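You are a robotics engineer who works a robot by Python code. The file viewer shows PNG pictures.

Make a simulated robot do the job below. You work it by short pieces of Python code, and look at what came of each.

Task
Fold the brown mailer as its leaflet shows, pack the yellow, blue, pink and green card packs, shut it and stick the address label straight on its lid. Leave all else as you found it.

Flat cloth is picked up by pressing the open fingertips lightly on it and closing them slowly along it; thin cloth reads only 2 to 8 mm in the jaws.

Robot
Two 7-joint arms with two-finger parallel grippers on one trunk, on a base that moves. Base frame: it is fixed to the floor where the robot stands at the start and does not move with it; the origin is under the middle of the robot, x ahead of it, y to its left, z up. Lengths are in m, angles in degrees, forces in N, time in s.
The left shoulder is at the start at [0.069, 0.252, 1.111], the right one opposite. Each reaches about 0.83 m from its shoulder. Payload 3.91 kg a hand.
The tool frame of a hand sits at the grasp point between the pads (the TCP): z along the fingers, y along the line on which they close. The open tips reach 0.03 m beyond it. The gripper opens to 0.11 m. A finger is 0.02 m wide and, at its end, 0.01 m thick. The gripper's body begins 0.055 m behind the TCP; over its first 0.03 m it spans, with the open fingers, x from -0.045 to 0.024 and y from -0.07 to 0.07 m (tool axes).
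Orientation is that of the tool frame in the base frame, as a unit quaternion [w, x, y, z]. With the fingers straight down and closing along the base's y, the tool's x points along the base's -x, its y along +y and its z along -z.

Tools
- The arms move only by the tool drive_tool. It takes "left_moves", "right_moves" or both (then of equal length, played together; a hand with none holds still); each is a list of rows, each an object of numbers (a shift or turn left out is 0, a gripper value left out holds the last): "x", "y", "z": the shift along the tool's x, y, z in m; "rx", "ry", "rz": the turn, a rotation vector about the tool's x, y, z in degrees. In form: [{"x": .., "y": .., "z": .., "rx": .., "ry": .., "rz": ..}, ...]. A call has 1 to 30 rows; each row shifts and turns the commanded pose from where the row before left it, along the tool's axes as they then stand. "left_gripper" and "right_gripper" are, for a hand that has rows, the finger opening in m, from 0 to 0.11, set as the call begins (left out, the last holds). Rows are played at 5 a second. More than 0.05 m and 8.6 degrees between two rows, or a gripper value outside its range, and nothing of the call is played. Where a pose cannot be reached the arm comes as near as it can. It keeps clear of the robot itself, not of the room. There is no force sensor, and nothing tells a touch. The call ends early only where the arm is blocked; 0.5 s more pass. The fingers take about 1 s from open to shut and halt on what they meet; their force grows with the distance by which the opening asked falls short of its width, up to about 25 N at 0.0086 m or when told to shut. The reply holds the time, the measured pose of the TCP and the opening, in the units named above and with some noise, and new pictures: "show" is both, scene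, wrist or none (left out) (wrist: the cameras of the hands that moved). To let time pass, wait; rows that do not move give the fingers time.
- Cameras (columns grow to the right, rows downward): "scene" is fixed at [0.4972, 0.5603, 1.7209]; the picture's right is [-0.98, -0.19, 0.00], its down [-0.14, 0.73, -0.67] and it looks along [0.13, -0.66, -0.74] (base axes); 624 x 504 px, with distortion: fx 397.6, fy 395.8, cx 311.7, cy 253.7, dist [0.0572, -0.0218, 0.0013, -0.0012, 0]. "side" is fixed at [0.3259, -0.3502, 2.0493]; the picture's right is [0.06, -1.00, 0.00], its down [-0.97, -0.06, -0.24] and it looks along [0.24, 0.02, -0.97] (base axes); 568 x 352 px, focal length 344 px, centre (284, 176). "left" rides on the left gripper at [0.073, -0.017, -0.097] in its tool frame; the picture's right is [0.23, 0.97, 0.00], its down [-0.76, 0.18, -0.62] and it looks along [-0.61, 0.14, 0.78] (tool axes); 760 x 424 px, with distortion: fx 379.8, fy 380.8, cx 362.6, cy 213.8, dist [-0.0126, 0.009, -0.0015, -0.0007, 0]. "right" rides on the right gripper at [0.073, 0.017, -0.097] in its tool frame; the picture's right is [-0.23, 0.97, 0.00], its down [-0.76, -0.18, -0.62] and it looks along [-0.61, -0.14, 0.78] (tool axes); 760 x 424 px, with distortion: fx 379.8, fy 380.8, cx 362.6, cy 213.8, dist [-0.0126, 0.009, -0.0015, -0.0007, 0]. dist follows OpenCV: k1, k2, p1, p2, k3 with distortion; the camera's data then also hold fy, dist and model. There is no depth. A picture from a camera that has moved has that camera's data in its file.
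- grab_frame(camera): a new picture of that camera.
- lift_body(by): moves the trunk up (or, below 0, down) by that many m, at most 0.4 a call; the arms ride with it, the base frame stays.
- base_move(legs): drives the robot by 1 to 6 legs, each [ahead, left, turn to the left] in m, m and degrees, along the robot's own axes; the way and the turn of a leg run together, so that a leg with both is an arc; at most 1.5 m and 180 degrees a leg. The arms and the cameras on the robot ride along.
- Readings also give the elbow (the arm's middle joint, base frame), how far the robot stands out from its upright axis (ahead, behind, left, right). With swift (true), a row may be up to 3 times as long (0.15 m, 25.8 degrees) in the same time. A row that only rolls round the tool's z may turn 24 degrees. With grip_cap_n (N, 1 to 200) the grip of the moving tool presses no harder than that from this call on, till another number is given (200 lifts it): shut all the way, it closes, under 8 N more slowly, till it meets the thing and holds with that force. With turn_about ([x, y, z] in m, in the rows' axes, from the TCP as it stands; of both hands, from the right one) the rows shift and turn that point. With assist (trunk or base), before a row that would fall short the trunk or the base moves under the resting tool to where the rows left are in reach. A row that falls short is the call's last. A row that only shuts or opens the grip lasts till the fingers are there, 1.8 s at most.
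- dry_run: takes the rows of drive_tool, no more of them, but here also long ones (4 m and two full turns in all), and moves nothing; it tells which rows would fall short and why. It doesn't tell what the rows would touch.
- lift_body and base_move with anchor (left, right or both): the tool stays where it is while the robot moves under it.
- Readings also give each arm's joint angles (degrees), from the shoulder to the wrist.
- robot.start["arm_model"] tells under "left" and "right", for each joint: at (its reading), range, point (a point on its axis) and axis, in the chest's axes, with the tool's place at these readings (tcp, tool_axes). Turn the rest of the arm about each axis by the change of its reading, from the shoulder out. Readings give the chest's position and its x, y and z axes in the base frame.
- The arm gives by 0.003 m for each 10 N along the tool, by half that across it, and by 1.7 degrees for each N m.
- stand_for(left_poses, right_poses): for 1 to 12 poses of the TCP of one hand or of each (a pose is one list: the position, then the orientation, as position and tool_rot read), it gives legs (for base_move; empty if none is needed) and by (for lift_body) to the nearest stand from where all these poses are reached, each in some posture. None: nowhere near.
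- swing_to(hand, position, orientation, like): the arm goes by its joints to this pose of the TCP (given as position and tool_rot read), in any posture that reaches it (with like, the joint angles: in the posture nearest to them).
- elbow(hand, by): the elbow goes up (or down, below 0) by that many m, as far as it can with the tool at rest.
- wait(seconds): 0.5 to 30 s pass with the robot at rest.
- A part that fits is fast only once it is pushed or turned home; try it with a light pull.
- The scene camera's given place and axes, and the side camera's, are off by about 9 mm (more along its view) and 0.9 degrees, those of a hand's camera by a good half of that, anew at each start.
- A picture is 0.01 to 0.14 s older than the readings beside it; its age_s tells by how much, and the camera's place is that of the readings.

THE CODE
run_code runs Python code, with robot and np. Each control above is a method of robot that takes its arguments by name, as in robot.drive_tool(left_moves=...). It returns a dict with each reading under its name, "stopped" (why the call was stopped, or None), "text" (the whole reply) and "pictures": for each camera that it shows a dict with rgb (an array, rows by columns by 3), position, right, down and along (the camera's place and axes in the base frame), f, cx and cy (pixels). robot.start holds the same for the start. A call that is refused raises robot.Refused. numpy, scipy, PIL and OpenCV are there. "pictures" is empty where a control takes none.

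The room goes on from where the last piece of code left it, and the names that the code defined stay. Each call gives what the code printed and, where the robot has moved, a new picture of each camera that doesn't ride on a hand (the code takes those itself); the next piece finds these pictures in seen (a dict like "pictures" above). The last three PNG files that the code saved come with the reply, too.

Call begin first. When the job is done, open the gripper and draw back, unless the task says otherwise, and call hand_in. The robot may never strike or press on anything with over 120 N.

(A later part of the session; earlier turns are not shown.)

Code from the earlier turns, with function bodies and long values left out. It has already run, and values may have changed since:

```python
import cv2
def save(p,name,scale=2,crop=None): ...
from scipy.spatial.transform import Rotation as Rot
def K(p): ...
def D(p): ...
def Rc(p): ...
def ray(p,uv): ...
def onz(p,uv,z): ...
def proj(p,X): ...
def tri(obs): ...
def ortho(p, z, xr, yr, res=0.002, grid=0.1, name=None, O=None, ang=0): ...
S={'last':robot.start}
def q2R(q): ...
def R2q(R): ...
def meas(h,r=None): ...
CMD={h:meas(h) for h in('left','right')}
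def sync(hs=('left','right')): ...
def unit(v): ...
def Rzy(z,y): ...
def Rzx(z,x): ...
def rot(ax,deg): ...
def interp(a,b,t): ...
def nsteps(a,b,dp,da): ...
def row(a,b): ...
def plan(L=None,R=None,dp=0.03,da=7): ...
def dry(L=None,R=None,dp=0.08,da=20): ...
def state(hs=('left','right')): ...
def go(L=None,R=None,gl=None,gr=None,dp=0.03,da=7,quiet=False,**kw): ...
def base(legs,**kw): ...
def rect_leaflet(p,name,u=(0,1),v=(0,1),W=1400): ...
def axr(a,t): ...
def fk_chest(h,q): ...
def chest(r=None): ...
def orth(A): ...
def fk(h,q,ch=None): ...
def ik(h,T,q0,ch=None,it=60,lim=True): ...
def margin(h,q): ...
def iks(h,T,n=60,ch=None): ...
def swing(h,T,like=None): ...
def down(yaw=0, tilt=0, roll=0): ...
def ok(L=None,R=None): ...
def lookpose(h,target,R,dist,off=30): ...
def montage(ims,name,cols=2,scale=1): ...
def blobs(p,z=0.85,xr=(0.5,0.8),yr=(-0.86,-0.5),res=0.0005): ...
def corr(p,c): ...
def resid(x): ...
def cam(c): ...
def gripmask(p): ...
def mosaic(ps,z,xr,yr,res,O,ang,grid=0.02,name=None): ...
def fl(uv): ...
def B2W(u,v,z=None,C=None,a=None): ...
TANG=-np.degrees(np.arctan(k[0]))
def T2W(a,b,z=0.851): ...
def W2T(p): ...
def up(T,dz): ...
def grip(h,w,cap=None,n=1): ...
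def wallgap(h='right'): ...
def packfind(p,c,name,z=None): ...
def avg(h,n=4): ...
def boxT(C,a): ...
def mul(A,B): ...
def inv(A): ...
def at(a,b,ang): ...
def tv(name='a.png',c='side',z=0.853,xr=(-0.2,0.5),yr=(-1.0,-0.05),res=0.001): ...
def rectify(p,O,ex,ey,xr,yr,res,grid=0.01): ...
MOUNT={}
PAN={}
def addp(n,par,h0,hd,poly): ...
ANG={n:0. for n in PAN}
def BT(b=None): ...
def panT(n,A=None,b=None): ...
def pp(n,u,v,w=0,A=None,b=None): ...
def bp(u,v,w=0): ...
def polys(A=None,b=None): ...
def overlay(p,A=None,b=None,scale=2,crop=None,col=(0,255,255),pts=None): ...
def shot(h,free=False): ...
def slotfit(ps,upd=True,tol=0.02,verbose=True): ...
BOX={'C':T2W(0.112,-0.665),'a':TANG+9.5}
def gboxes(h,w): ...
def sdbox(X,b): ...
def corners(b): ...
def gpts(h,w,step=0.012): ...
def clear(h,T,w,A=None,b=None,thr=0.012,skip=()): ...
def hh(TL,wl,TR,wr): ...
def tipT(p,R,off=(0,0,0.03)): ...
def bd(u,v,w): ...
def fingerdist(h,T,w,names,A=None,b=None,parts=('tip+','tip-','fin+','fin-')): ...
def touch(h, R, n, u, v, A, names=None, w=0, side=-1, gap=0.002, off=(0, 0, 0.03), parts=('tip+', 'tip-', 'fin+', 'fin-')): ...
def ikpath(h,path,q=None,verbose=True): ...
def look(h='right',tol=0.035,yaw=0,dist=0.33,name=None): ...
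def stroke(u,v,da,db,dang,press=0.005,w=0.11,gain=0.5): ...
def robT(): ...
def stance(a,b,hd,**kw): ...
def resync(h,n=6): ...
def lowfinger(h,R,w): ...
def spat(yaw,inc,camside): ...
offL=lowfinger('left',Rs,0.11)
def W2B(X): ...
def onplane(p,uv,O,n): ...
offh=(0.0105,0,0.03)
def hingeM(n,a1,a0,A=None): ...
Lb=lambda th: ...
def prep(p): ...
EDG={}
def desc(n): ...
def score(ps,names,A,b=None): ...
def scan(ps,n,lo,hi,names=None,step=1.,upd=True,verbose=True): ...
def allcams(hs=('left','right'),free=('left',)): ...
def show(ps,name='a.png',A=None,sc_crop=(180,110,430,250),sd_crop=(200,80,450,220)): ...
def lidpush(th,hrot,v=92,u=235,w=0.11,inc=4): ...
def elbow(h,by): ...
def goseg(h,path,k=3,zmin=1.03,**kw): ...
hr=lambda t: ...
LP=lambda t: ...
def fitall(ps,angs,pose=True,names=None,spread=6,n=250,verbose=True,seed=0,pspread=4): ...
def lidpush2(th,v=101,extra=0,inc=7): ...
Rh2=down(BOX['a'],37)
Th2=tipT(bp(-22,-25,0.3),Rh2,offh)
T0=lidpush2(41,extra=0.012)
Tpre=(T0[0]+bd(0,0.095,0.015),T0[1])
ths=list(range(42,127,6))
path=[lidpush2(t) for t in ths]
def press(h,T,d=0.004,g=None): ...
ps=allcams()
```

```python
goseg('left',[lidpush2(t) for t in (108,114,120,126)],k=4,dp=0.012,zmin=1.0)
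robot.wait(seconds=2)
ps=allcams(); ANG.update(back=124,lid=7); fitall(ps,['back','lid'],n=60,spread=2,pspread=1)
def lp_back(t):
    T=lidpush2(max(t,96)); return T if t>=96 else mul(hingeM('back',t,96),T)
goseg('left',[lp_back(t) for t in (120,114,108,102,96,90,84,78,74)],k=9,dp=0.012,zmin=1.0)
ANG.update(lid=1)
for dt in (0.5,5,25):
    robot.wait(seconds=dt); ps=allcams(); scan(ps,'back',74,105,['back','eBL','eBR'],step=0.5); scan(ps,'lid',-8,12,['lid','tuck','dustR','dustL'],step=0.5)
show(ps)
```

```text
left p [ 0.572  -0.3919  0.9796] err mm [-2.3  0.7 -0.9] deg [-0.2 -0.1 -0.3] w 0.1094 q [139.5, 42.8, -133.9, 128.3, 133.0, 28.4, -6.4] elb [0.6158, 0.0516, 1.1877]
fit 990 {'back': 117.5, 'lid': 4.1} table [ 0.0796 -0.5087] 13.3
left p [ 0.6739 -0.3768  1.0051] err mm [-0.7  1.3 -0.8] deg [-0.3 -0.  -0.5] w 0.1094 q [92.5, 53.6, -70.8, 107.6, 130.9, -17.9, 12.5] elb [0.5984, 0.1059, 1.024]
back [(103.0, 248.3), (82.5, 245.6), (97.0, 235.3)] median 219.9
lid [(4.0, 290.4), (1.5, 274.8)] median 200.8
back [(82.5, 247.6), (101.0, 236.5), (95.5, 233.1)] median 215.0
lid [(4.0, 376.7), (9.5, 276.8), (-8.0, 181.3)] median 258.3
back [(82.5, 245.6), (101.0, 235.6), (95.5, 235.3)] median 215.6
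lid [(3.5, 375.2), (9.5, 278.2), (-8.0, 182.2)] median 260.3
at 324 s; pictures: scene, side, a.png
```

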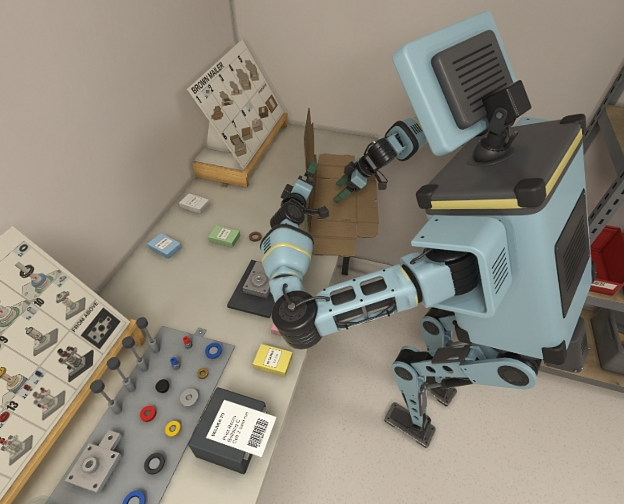

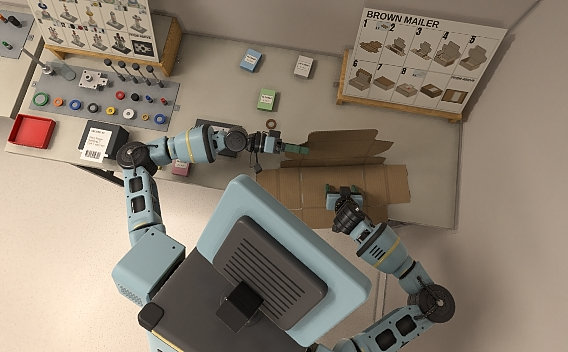

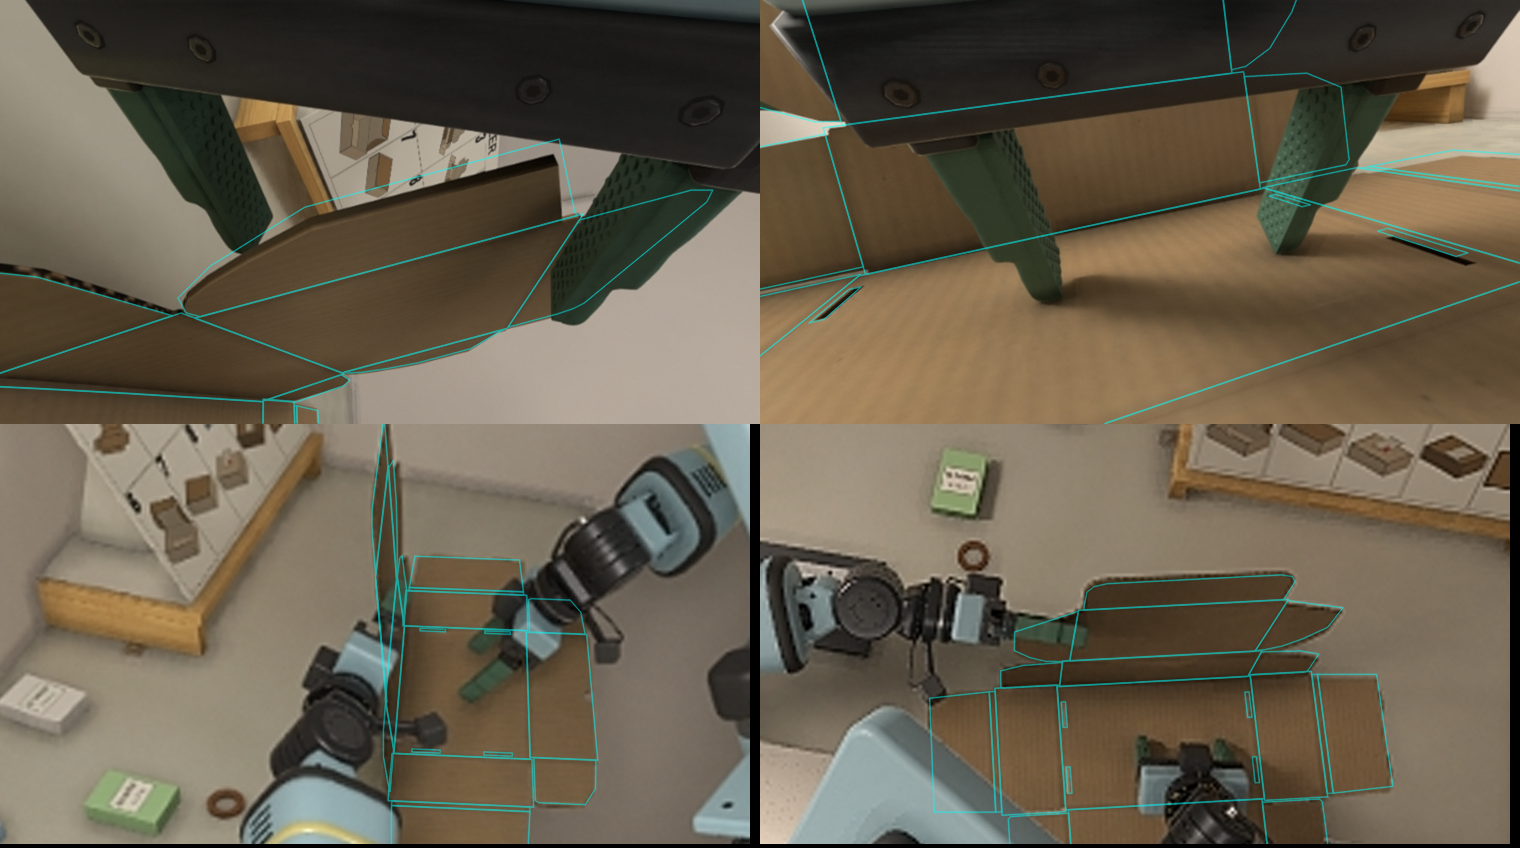

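```python
def shot(h,free=False):
    p=cam(h)
    if free: T=CMD[h]
    else:
        ps_=[];rs=[]
        for i in range(2): S['last']=robot.wait(seconds=0.5); ps_.append(meas(h)[0]); rs.append(meas(h)[1])
        Tc=mul((np.array(p['position']),Rc(p)),inv(MOUNT[h])); T=((ps_[0]+ps_[1]+Tc[0])/3,orth(rs[0]+rs[1]+Tc[1]))
    p['T']=T; p['h']=h; c=mul(T,MOUNT[h]); p['position']=c[0]; p['right'],p['down'],p['along']=c[1].T
    return p
def allcams(hs=('left','right'),free=()): return [shot(h,h in free) for h in hs]+[cam('scene'),cam('side')]
go(R=up(CMD['right'],-0.003),dp=0.002)
ANG.update(back=82.5,lid=3,dustL=14); ps=allcams(); fitall(ps,['back','lid','dustL'],n=80,spread=2,pspread=1.5)
goseg('left',[lp_back(t) for t in (80,86,92,98,104,110,116,121,125)],k=9,dp=0.012,zmin=1.0)
ps=allcams(); ANG.update(back=122,lid=7); fitall(ps,['back','lid'],n=80,spread=2.5,pspread=2); show(ps)
```

```text
right p [ 0.5728 -0.539   0.8828] err mm [0.9 1.4 6.2] deg [-0.1 -0.5 -0. ] w 0.0796 q [108.9, 36.7, -92.8, 113.4, 48.0, -62.5, 58.3] elb [0.239, -0.7584, 1.0625]
fit 1311 {'back': 82.2, 'lid': 3.0, 'dustL': 9.9} table [ 0.0779 -0.5113] 12.8
left p [ 0.5558 -0.3934  0.9819] err mm [-0.7  3.2 -0.1] deg [-0.2 -0.1 -0.2] w 0.1095 q [141.7, 38.3, -136.8, 132.4, 141.7, 37.5, -10.8] elb [0.6198, 0.0269, 1.2022]
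fit 1070 {'back': 123.7, 'lid': 8.0} table [ 0.0831 -0.5106] 12.3
at 333 s; pictures: scene, side, a.png
```

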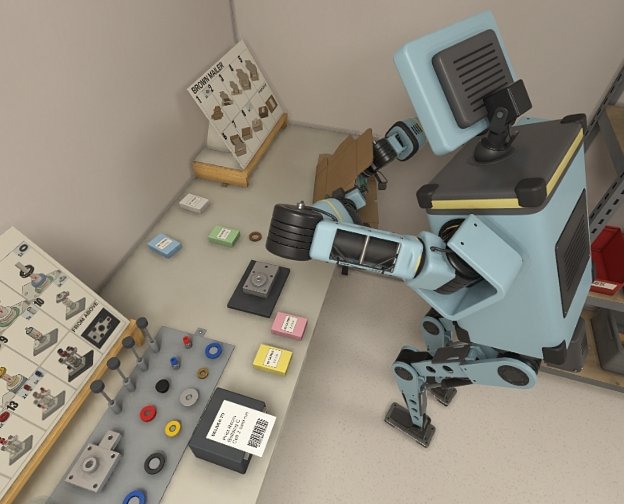

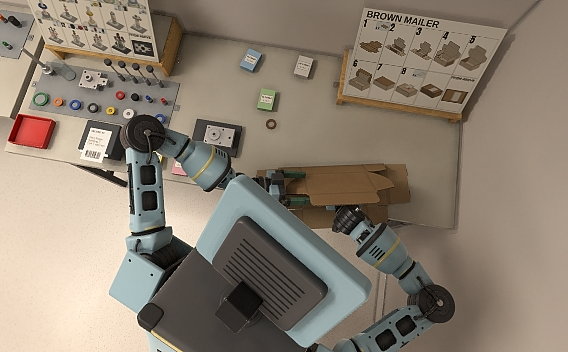

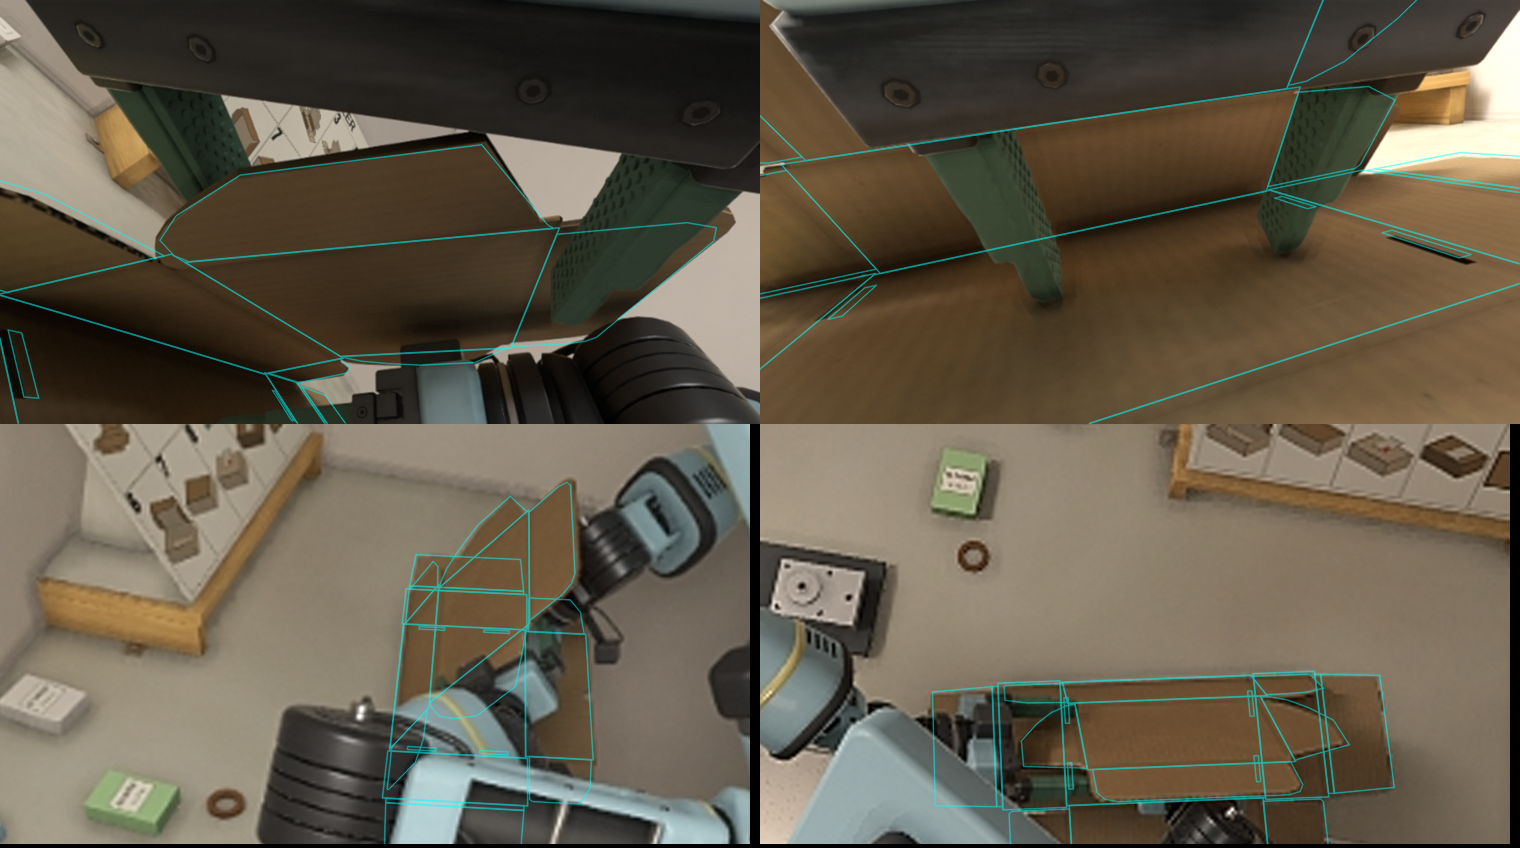

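```python
goseg('left',[lp_back(t) for t in (120,114,108,102,96,90,84,79)],k=9,dp=0.012,zmin=1.0)
T=CMD['left']; go(L=(T[0]-T[1][:,2]*0.11+[0,0,0.01],T[1]),dp=0.02)
go(R=up(CMD['right'],0.02),dp=0.005,quiet=True)
T=lookpose('right',bp(-5,0),down(BOX['a'],10),0.27,off=27); print(clear('right',T,0.11,dict(ANG,back=92,lid=4),thr=0.03)); go(R=T,gr=0.11)
ANG.update(back=88,lid=3); ps=allcams(); slotfit([ps[1]]); fitall(ps,['back','lid','dustL'],n=80,spread=2,pspread=1.5); show(ps)
```

```text
left p [ 0.6661 -0.3844  1.0061] err mm [-0.7 -1.4 -1.1] deg [ 0.1  0.1 -0.4] w 0.1095 q [94.5, 53.1, -73.1, 108.6, 126.4, -16.8, 12.9] elb [0.5976, 0.1029, 1.0318]
left p [ 0.6725 -0.273   1.0332] err mm [-0.1  1.4 -0.6] deg [ 0.   0.  -0.5] w 0.1094 q [81.1, 69.7, -55.3, 115.7, 140.3, -27.7, 1.6] elb [0.5427, 0.1887, 1.0448]
[]
right p [ 0.5191 -0.5142  0.9856] err mm [0.8 0.3 0.9] deg [-0.4 -0.  -0. ] w 0.1097 q [125.1, 30.2, -86.7, 108.8, 89.8, -87.6, 46.0] elb [0.2742, -0.7349, 1.142]
slots 3 shift mm [-3.4  0.5] turn -0.34 res 0.2 table [ 0.0797 -0.5108] 11.99
fit 1702 {'back': 88.1, 'lid': 2.9, 'dustL': 6.3} table [ 0.0784 -0.5118] 12.0
at 343 s; pictures: scene, side, a.png
```

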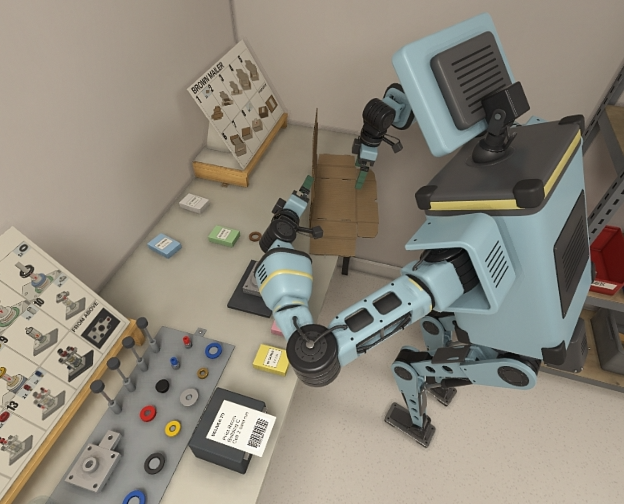

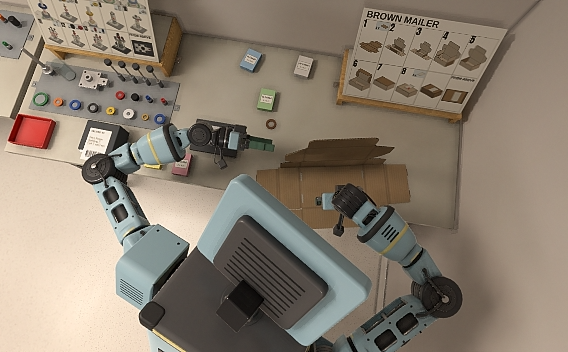

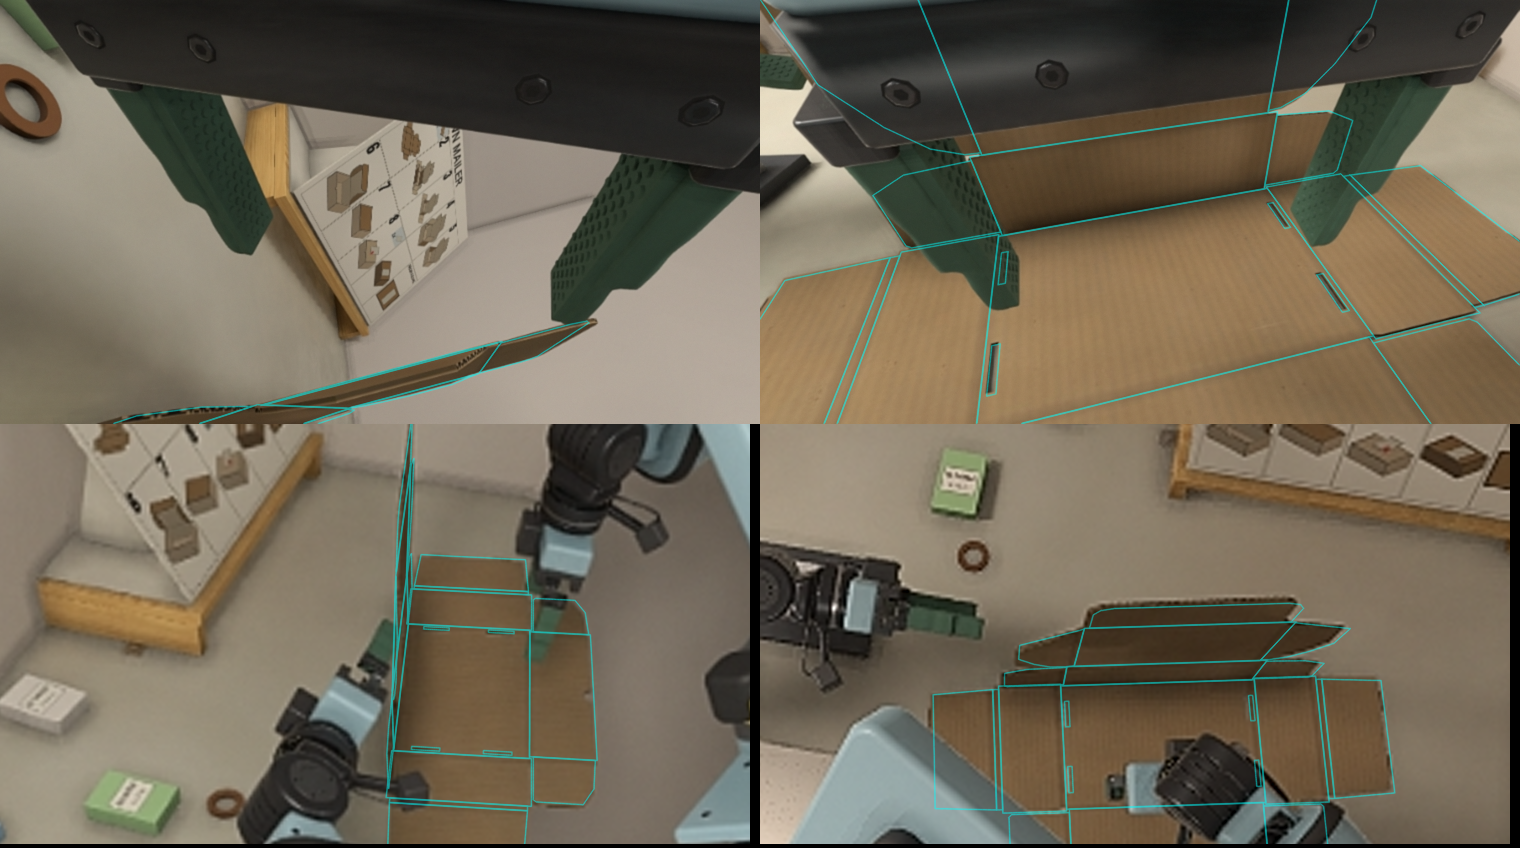

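```python
def mkpan(n):
    P=PAN[n]; Q=(P['poly'][:,:2]*1000).astype(np.float32); lo,hi=Q.min(0),Q.max(0)
    G=[(u,v) for u in np.arange(lo[0]+2,hi[0],4) for v in np.arange(lo[1]+2,hi[1],4) if cv2.pointPolygonTest(Q,(float(u),float(v)),False)>0]
    X=[];Tn=[]
    for i in range(len(Q)):
        a,b=Q[i],Q[(i+1)%len(Q)]; G+=list(np.linspace(a,b,int(np.linalg.norm(b-a)/2)+2))
        a,b=P['poly'][i],P['poly'][(i+1)%len(Q)]; L=np.linalg.norm(b-a); m=max(1,int(L/0.004))
        for j in range(m): X.append(a+(b-a)*(j+0.5)/m); Tn.append((b-a)/L)
    P['pts']=np.c_[np.array(G)/1000.,np.zeros(len(G))]; EDG[n]=(np.array(X),np.array(Tn))
addp('tuck','lid',(292,0),(0,-1),[(292,-100),(292,100),(340,100),(352,94),(357,82),(357,-82),(352,-94),(340,-100)]); mkpan('tuck')
def cl(*a,**k): return [(x,y,float(z)) for x,y,z in clear(*a,**k)]
ThL=tipT(bp(12,20,0.3),down(BOX['a'],0)); print(cl('left',ThL,0.11,dict(ANG,front=122),thr=0.015))
Rr=down(BOX['a']+8,76)
def fpush(th,extra=0):
    A=dict(ANG,front=th); T=touch('right',Rr,'front',-134,-38,A,['front'],gap=0.003); return (T[0]-panT('front',A)[1][:,2]*extra,T[1])
ths=[0,10,20,30,40,50,60,70,80,90,100,108,116,122]; path=[fpush(t) for t in ths]
for t,T in list(zip(ths,path))[::3]+[(122,path[-1])]: print(t,cl('right',T,0,dict(ANG,front=t)),hh(ThL,0.11,T,0))
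T0=fpush(0,0.012); pre=(T0[0]+bd(-0.04,0,0),Rr)
way=[(T2W(-0.02,-0.60,1.0),down(BOX['a'],30)),(pre[0]+bd(0.02,0,0.11),down(BOX['a']+5,50)),up(pre,0.04),pre,T0]
ikpath('right',way+path[::4]); print(ok(R=way+path))
wayL=[(T2W(0.05,-0.28,1.08),down(BOX['a']-30,15)),(ThL[0]+bd(-0.03,0,0.12),ThL[1]),up(ThL,0.025)]
ikpath('left',wayL)
```

```text
[('tip+', 'base', 0.3), ('tip-', 'base', 0.3), ('wrist', 'lid', 11.9), ('wrist', 'tuck', 11.0), ('tip+', 'table', 2.3), ('tip-', 'table', 2.3)]
0 [('tip+', 'front', 3.4), ('fin+', 'front', 10.1), ('tip-', 'front', 3.1), ('fin-', 'front', 8.0)] (np.float64(0.122), 'cam', 'tip+')
30 [('tip+', 'front', 3.7), ('tip-', 'front', 3.1)] (np.float64(0.088), 'cam', 'tip-')
60 [('tip+', 'front', 4.5), ('tip-', 'front', 3.1)] (np.float64(0.055), 'cam', 'tip+')
90 [('tip+', 'front', 4.6), ('tip-', 'front', 3.1)] (np.float64(0.032), 'cam', 'fin+')
116 [('tip+', 'front', 4.3), ('tip-', 'front', 3.1)] (np.float64(0.027), 'cam', 'body')
122 [('tip+', 'front', 4.3), ('tip-', 'front', 3.1)] (np.float64(0.022), 'cam', 'body')
True [122.  54. -84. 125.  77. -73.  42.] elbow [-0.33 -0.84  1.13]
False [105.  73. -88. 144.  42. -50.  51.] elbow [-0.44 -0.86  1.08]
True [ 66.  78. -81. 139. -48. -26. 104.] elbow [-0.5  -0.85  1.03]
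True [ 61.  74. -81. 133. -59. -26. 111.] elbow [-0.49 -0.84  1.01]
True [ 66.  68. -81. 129. -48. -26. 103.] elbow [-0.46 -0.84  0.99]
True [ 68.  69. -82. 131. -45. -26. 101.] elbow [-0.46 -0.84  1.  ]
True [ 77.  71. -84. 136. -30. -27.  92.] elbow [-0.46 -0.85  1.02]
True [ 87.  67. -87. 135. -16. -29.  84.] elbow [-0.42 -0.85  1.03]
True [ 90.  60. -87. 129. -12. -29.  82.] elbow [-0.38 -0.84  1.02]
right hand would fall short: row 4, 5, 6 (row 4: joint 4 at its end (1 is at the shoulder); short by 0.016 m and 4.0 degrees; another posture of the arm reaches the last pose; with assist the robot looks for a place from which the rows are in reach)
False
True [139.  41. -84. 120.  98. -96.  82.] elbow [0.04 0.04 1.21]
True [129.   2. -91.  72. 100. -93. 103.] elbow [ 0.03 -0.19  1.17]
True [121.   3. -96.  70.  94. -85.  99.] elbow [ 0.04 -0.19  1.12]
at 343 s; pictures: scene, side
```

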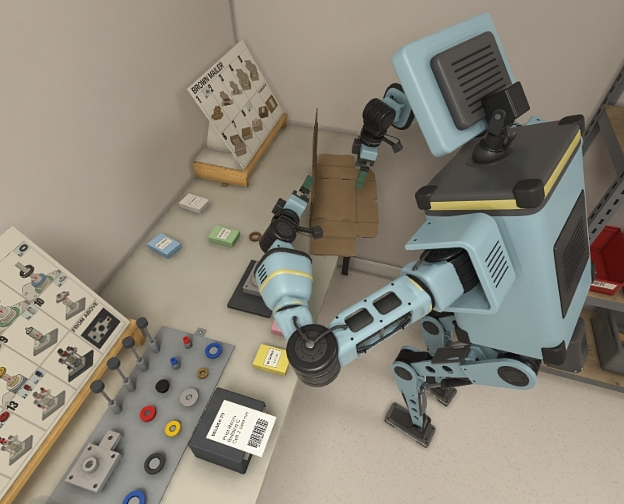

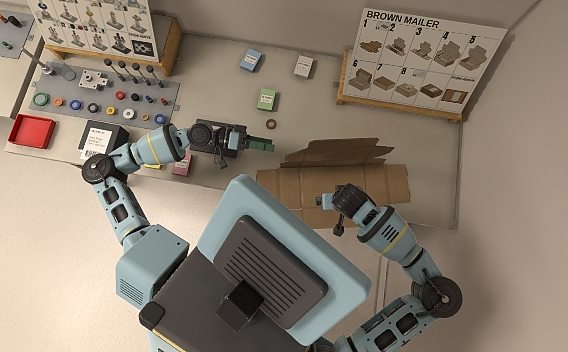

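```python
go(R=(T2W(-0.0,-0.56,1.02),down(BOX['a'],15)),quiet=True); go(L=(T2W(0.06,-0.24,1.08),down(BOX['a']-40,20)),quiet=True)
stance(-0.45,-0.245,-21); resync('left'); resync('right')
ps=allcams(); slotfit(ps[:2]); fitall(ps,['back'],n=60,spread=1,pspread=1.5)
ThL=tipT(bp(8,25,0.3),down(BOX['a'],2)); Rr=down(BOX['a']+5,76)
path=[fpush(t) for t in ths]; T0=fpush(0,0.012); pre=(T0[0]+bd(-0.032,0,0),Rr)
way=[tipT(bp(-110,-38,60),down(BOX['a']+3,45)),tipT(bp(-130,-38,35),Rr),tipT(bp(-166,-38,12),Rr),pre,T0]
wayL=[(ThL[0]+bd(-0.04,0.02,0.10),down(BOX['a']-10,5)),up(ThL,0.025),ThL]
ikpath('right',way+path[::4]); print(ok(R=way+path),ok(L=wayL))
for T in way: print(cl('right',T,0))
```

```text
None [ -0.448  -0.245 -20.406] wall gap 0.18
resync left [ 0.1 -0.1 -0. ] [ 0. -0.  0.]
resync right [ 0.  0. -0.] [ 0. -0. -0.]
slots 5 shift mm [0.4 3.4] turn 0.27 res 2.5 table [ 0.078  -0.5084] 12.26
fit 1358 {'back': 88.2} table [ 0.0774 -0.5108] 12.3
True [105.  61. -86. 130.  52. -53.  44.] elbow [-0.4  -0.82  1.08]
True [ 65.  69. -69. 131. -20. -23.  82.] elbow [-0.49 -0.82  1.01]
True [ 52.  73. -62. 132. -35. -21.  93.] elbow [-0.52 -0.81  1.01]
True [ 44.  68. -58. 126. -47. -19.  99.] elbow [-0.53 -0.8   0.98]
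True [ 53.  64. -63. 123. -38. -19.  92.] elbow [-0.5  -0.8   0.97]
True [ 55.  65. -65. 125. -35. -20.  91.] elbow [-0.5  -0.8   0.98]
True [ 66.  68. -70. 130. -22. -23.  84.] elbow [-0.49 -0.82  1.01]
True [ 77.  64. -75. 128.  -9. -26.  77.] elbow [-0.45 -0.82  1.01]
True [ 82.  58. -77. 122.  -5. -26.  74.] elbow [-0.41 -0.81  1.01]
True True
[]
[]
[]
[]
[]
at 359 s; pictures: scene, side
```

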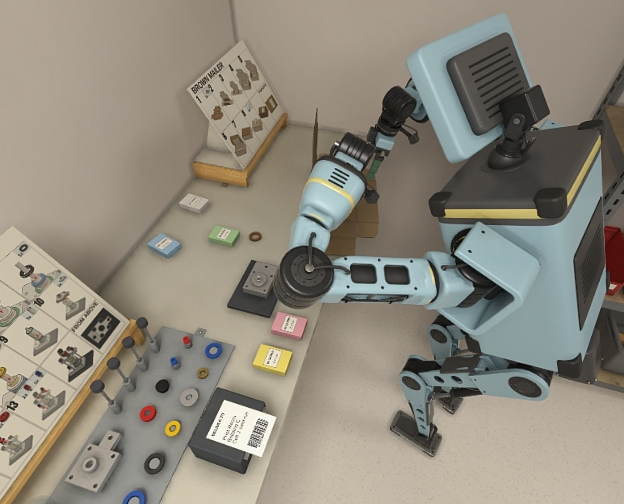

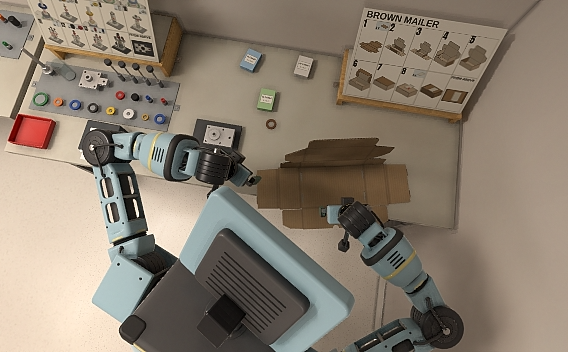

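```python
LOG={'left':[],'right':[]}
_go=go
def go(L=None,R=None,**kw):
    r=_go(L=L,R=R,**kw)
    for h,x in(('left',L),('right',R)):
        if x is not None:
            if r: LOG[h].append((CMD[h],meas(h)))
            else: LOG[h].clear()
    return r
def regauge(h):
    Lg=[(c,m) for c,m in LOG[h] if np.linalg.norm(c[0]-m[0])<0.005 and c[0][2]>0.895]
    if len(Lg)<4: print('regauge: few'); return
    Lg=Lg[-25:]; rv=np.median([Rot.from_matrix(m[1]@c[1].T).as_rotvec() for c,m in Lg],0); G=Rot.from_rotvec(rv).as_matrix(); c0=np.mean([c[0] for c,m in Lg],0)
    t=np.median([m[0]-c0-G@(c[0]-c0) for c,m in Lg],0); f=lambda T:(c0+t+G@(T[0]-c0),G@T[1])
    CMD[h]=f(CMD[h]); LOG[h][:]=[(f(c),m) for c,m in LOG[h]]; print('regauge',h,len(Lg),np.round(t*1000,1),np.round(np.degrees(rv),2))
go(R=way[0],gr=0.0,quiet=True); print(wallgap())
goseg('right',way[1:],k=1,zmin=0.8,dp=0.015)
go(L=wayL[0],gl=0.11,quiet=True); press('left',ThL,0.006)
goseg('right',path[:10],k=5,zmin=0.8,dp=0.01); print(wallgap())
ANG['front']=90; ps=allcams(); fitall(ps,['front'],n=60,spread=3,pspread=1.5); show(ps,sd_crop=(200,100,450,240),sc_crop=(200,130,450,270))
```

```text
0.126
right p [ 0.4322 -0.5722  0.8314] err mm [-0.6  0.2  0.6] deg [ 0.3  0.1 -0.1] w 0.0 q [53.0, 64.5, -62.6, 124.5, -35.6, -19.8, 90.3] elb [-0.016, -0.7357, 0.967]
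left p [ 0.5943 -0.4918  0.8842] err mm [-1.3 -1.   6.9] deg [-0.1 -0.3 -0.2] w 0.1094 q [115.5, -2.6, -91.6, 58.8, 85.6, -87.1, 94.2] elb [0.5497, -0.1857, 1.0916]
right p [ 0.4833 -0.5665  0.9205] err mm [-2.9  0.7  0.2] deg [ 0.   0.2 -0. ] w 0.0 q [80.2, 63.2, -74.6, 128.4, -3.7, -27.6, 72.8] elb [0.0402, -0.7605, 1.0093]
0.132
fit 1383 {'front': 81.8} table [ 0.0802 -0.5093] 12.3
at 379 s; pictures: scene, side, a.png
```

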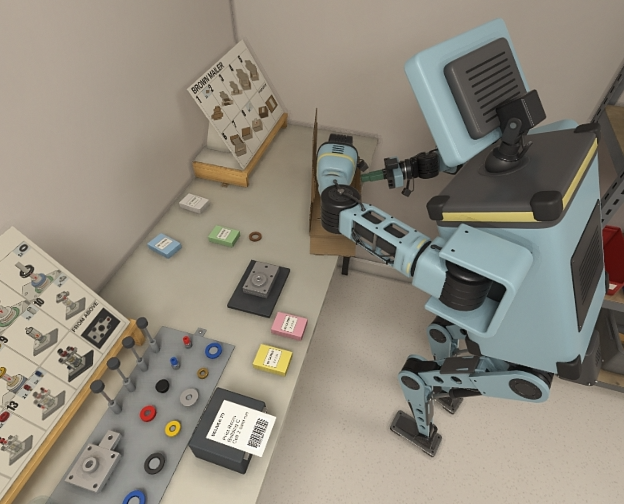

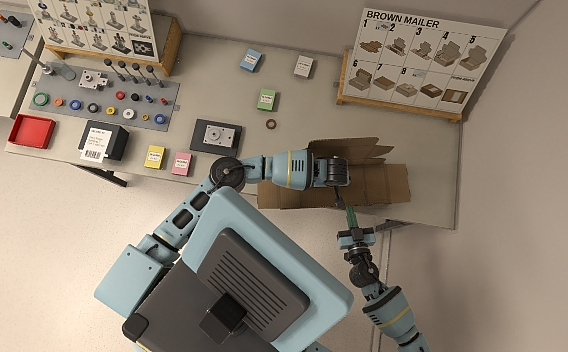

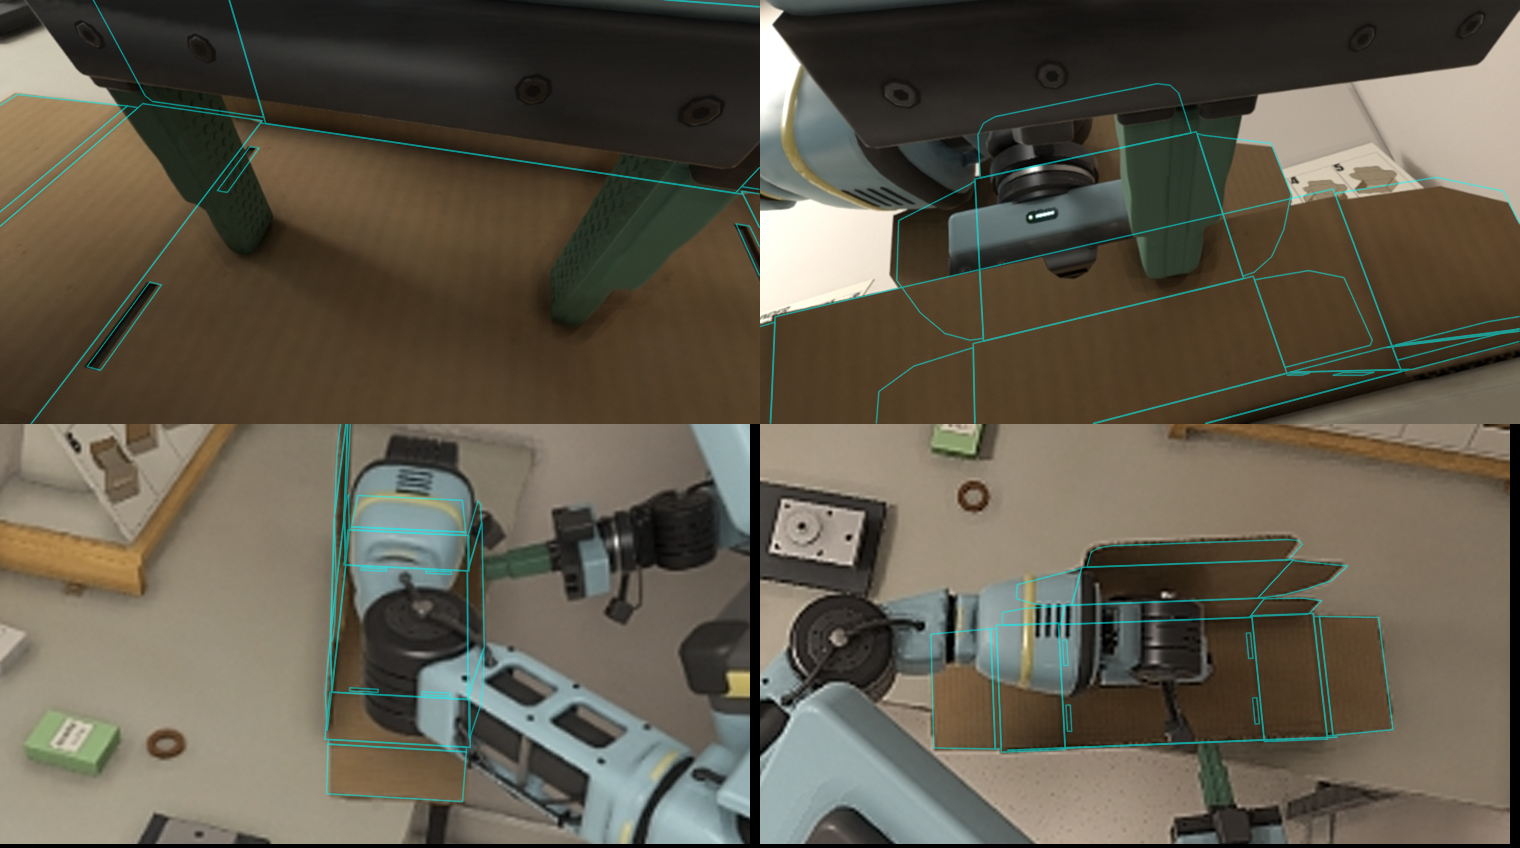

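```python
goseg('right',[fpush(t) for t in (96,104,112,119,125)],k=5,zmin=0.8,dp=0.01)
ps=allcams(); scan(ps,'front',105,130,['front','eFL','eFR'],step=0.5); fitall(ps,['front'],n=50,spread=2,pspread=1); A1=dict(ANG); ims=[overlay(ps[1],scale=1),overlay(ps[3],scale=3,crop=(200,100,450,240))]
goseg('right',[fpush(t) for t in (118,110,100,90,80,72)],k=6,zmin=0.8,dp=0.012)
ps=allcams(); scan(ps,'front',72,100,['front','eFL','eFR'],step=0.5); ims+=[overlay(ps[1],scale=1),overlay(ps[3],scale=3,crop=(200,100,450,240))]; montage(ims,'a.png',2)
```

```text
right p [ 0.5208 -0.5623  0.9159] err mm [-2.8  0.4  2.2] deg [ 0.   0.  -0.2] w 0.0 q [83.2, 56.8, -76.5, 121.7, -2.3, -27.5, 71.5] elb [0.0818, -0.7547, 0.9961]
front [(115.5, 151.8), (119.0, 135.8), (108.0, 102.3)] median 106.5
fit 1263 {'front': 115.5} table [ 0.0798 -0.5091] 12.7
right p [ 0.4689 -0.5686  0.9165] err mm [ 0.3 -0.1  1.9] deg [ 0.   0.3 -0.3] w 0.0 q [76.2, 65.2, -72.9, 129.9, -7.2, -26.7, 74.6] elb [0.028, -0.7592, 1.0052]
front [(82.0, 264.3), (100.0, 96.6)] median 148.7
at 387 s; pictures: scene, side, a.png
```

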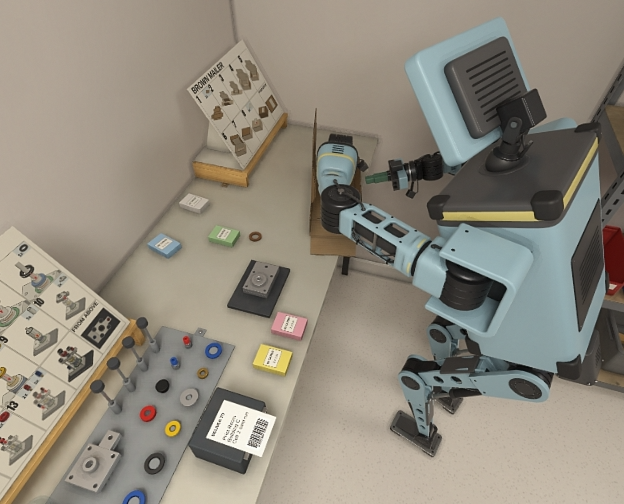

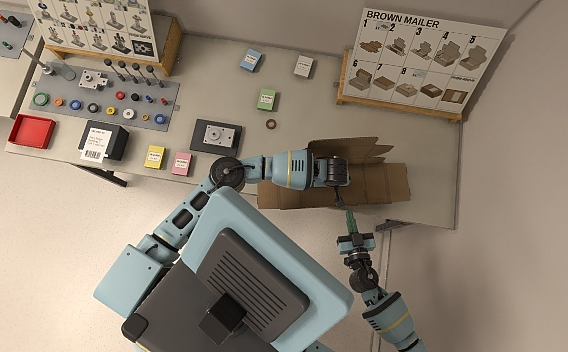

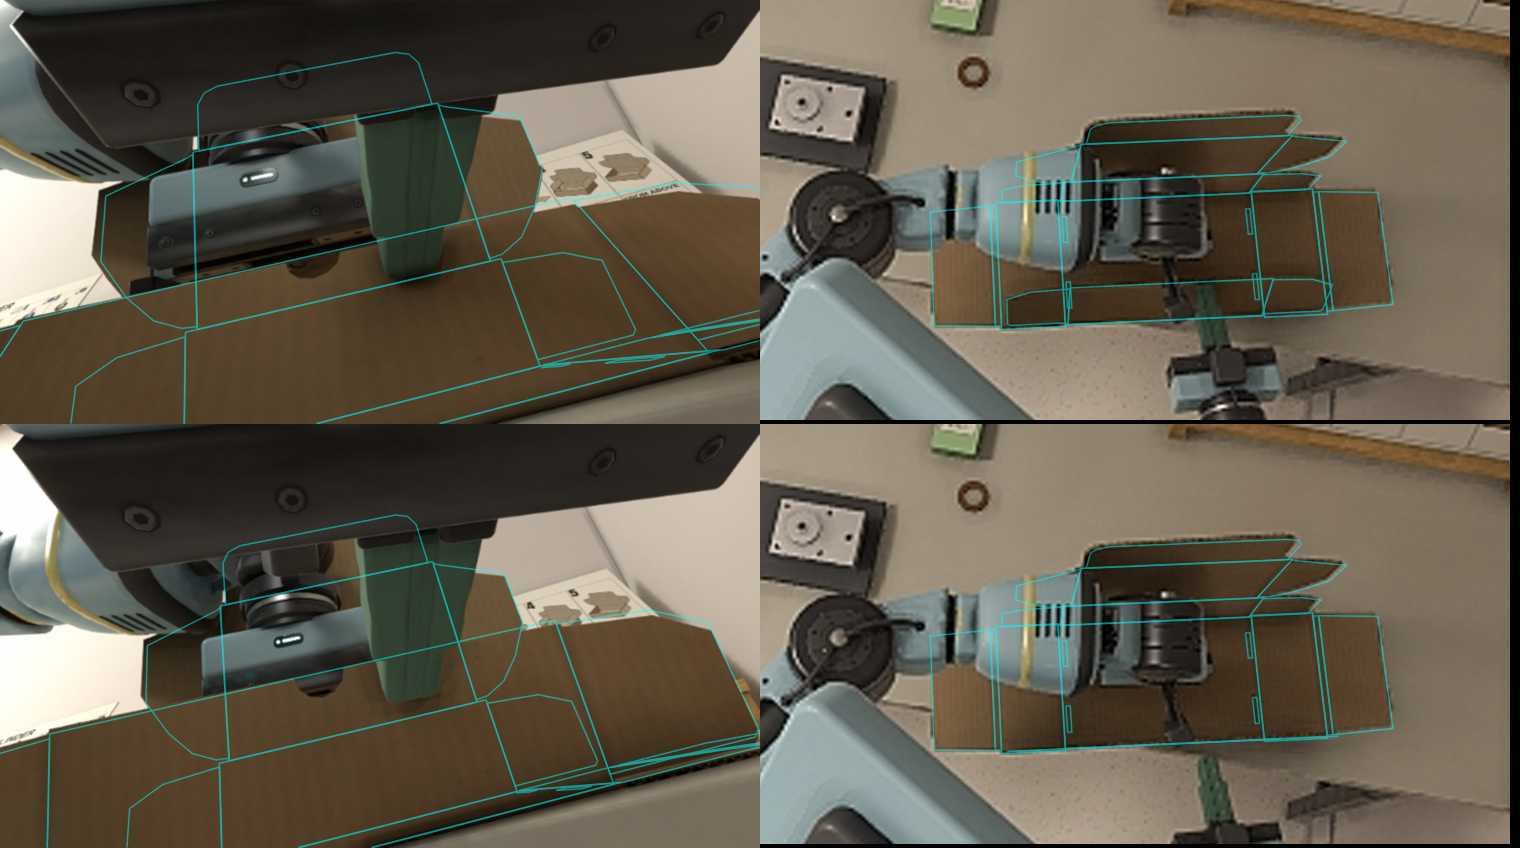

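```python
print(hh(ThL,0.11,fpush(132),0))
goseg('right',[fpush(t) for t in (85,100,112,120,126,131.5)],k=6,zmin=0.8,dp=0.01); robot.wait(seconds=1)
goseg('right',[fpush(t) for t in (124,114,102,90,80,72)],k=6,zmin=0.8,dp=0.012)
go(L=up(ThL,0.02),dp=0.006,quiet=True); go(L=[(ThL[0]+bd(-0.02,0.0,0.10),down(BOX['a']-5,5))],quiet=True)
T=lookpose('left',bp(-10,30),down(BOX['a']-70,5),0.33,off=27); print(cl('left',T,0.11,thr=0.03))
go(L=T,quiet=True)
go(R=[tipT(bp(-115,-60,110),down(BOX['a'],55)),lookpose('right',bp(-20,-30),down(BOX['a']+10,0),0.30,off=27)],gr=0.11); print(wallgap())
regauge('left'); regauge('right')
ANG['front']=88; ps=allcams(free=('left','right')); slotfit(ps[:2]); fitall(ps,['front','back'],n=80,spread=2,pspread=1); show(ps,sd_crop=(200,100,450,240),sc_crop=(200,130,450,270))
```

```text
(np.float64(0.003), 'cam', 'body')
right p [ 0.5258 -0.5633  0.9129] err mm [-2.8 -1.   2.1] deg [-0.   0.  -0.2] w 0.0 q [83.0, 55.9, -76.4, 120.5, -2.3, -27.2, 71.2] elb [0.083, -0.7541, 0.9946]
right p [ 0.4674 -0.5682  0.9154] err mm [-1.2  0.3  0.8] deg [ 0.1  0.3 -0.3] w 0.0 q [77.6, 65.8, -74.2, 130.1, -7.9, -26.6, 75.9] elb [0.0252, -0.7611, 1.009]
[]
right p [ 0.5131 -0.5537  1.0199] err mm [-0.1 -2.1 -2.1] deg [ 0.3  0.5 -0. ] w 0.11 q [133.2, 29.7, -90.2, 91.1, 102.2, -96.4, 18.9] elb [0.2449, -0.704, 1.172]
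0.212
regauge left 5 [-0.2  0.2  0.2] [-0.04 -0.12 -0.16]
regauge right 8 [-2.6  0.3  0.5] [ 0.07  0.12 -0.15]
slots 5 shift mm [ 4.  -3.7] turn 0.57 res 1.9 table [ 0.0846 -0.5118] 13.28
fit 1381 {'front': 85.5, 'back': 87.9} table [ 0.0834 -0.5131] 14.1
at 400 s; pictures: scene, side, a.png
```

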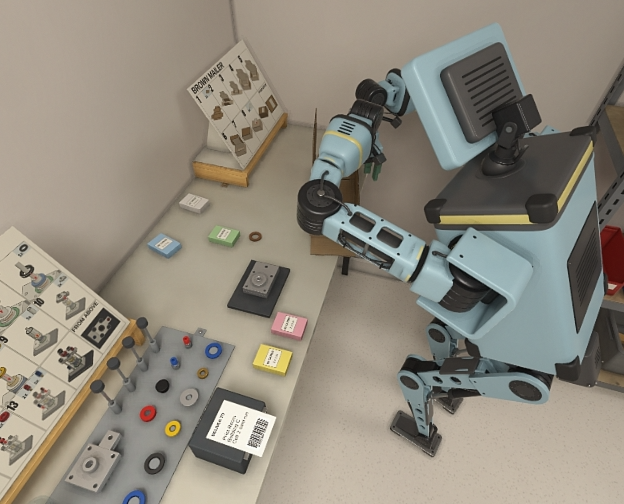

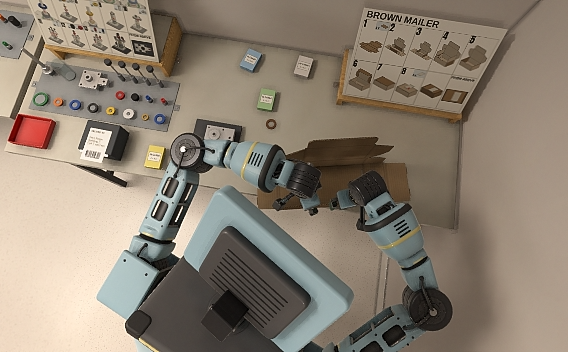

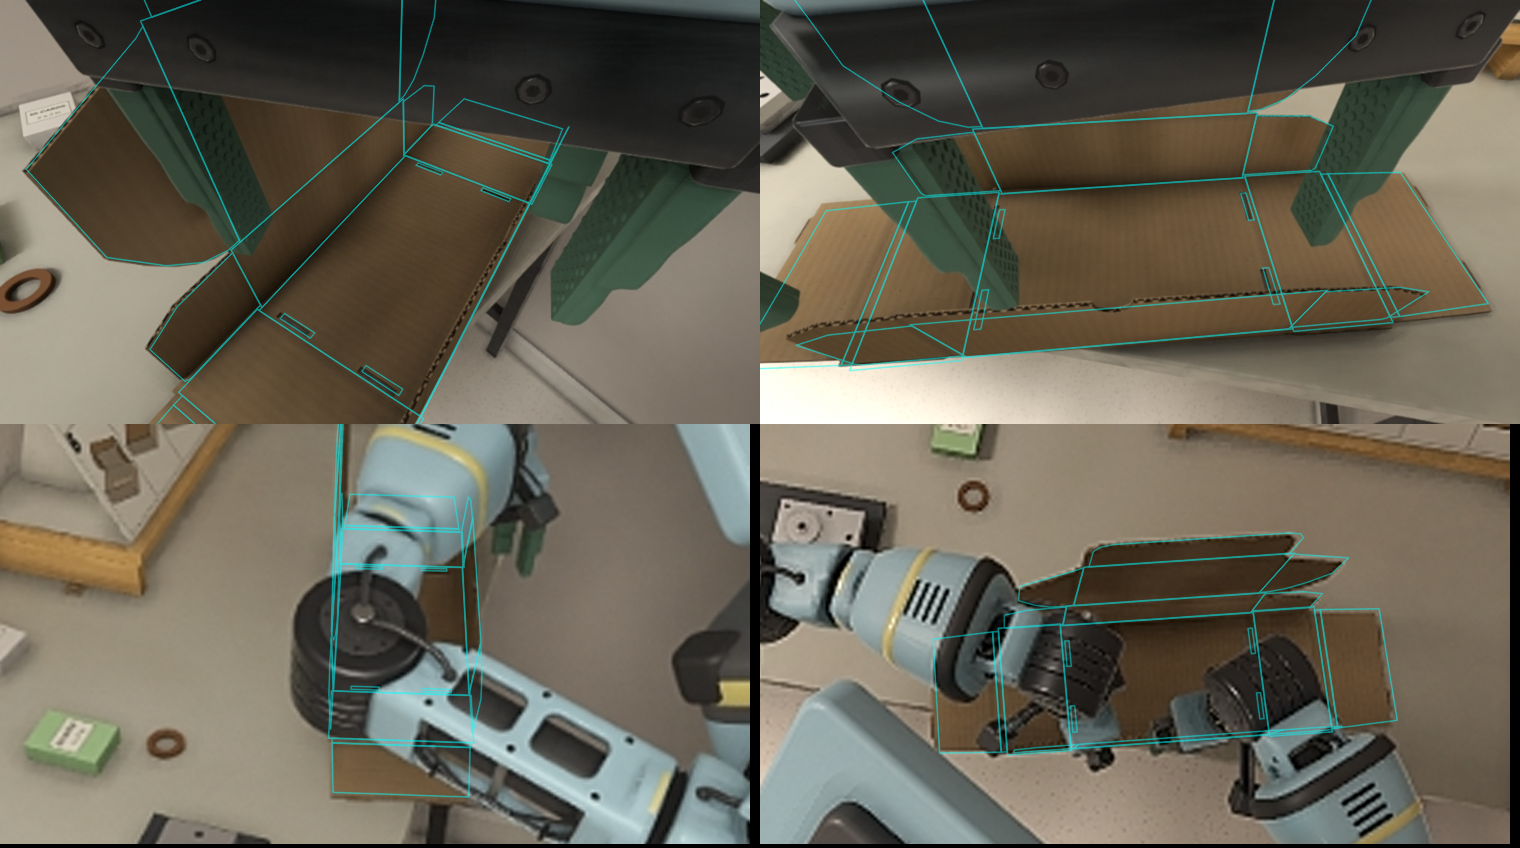

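```python
go(L=(T2W(0.02,-0.2,1.10),down(TANG-50,15)),quiet=True)
stance(-0.405,-0.265,-20)
ANG['front']=89
T=lookpose('right',bp(-20,0),down(BOX['a']+10,-5),0.32,off=24); go(R=T,quiet=True); p=shot('right',True); slotfit([p]); scan([p],'front',80,98,['front','eFL','eFR'],step=0.5)
def pinchF(v,depth=32,yaw=90):
    R=down(BOX['a']+yaw,0); return tipT(pp('front',-147+depth,v,-1.5),R)
Tg=pinchF(-35); print(cl('right',Tg,0.03),ok(R=[up(Tg,0.08),Tg]))
go(R=up(Tg,0.07),gr=0.035,quiet=True); go(R=Tg,dp=0.012); print(wallgap())
save(overlay(shot('right',True),scale=1),'a.png',1)
```

```text
None [ -0.408  -0.265 -20.306] wall gap 0.194
slots 4 shift mm [-3.5  3. ] turn -0.85 res 0.5 table [ 0.0792 -0.511 ] 13.29
front [(80.0, 139.3), (89.0, 124.9), (87.0, 112.8)] median 91.4
[('tip+', 'front', 11.6), ('fin+', 'front', 10.9)] True
right p [ 0.5153 -0.5596  0.9246] err mm [0.5 1.3 1.5] deg [-0.2  0.1 -0.2] w 0.035 q [119.2, 34.4, -89.6, 104.9, 90.1, -90.6, -53.1] elb [0.2719, -0.7498, 1.1116]
0.17
at 413 s; pictures: scene, side, a.png
```

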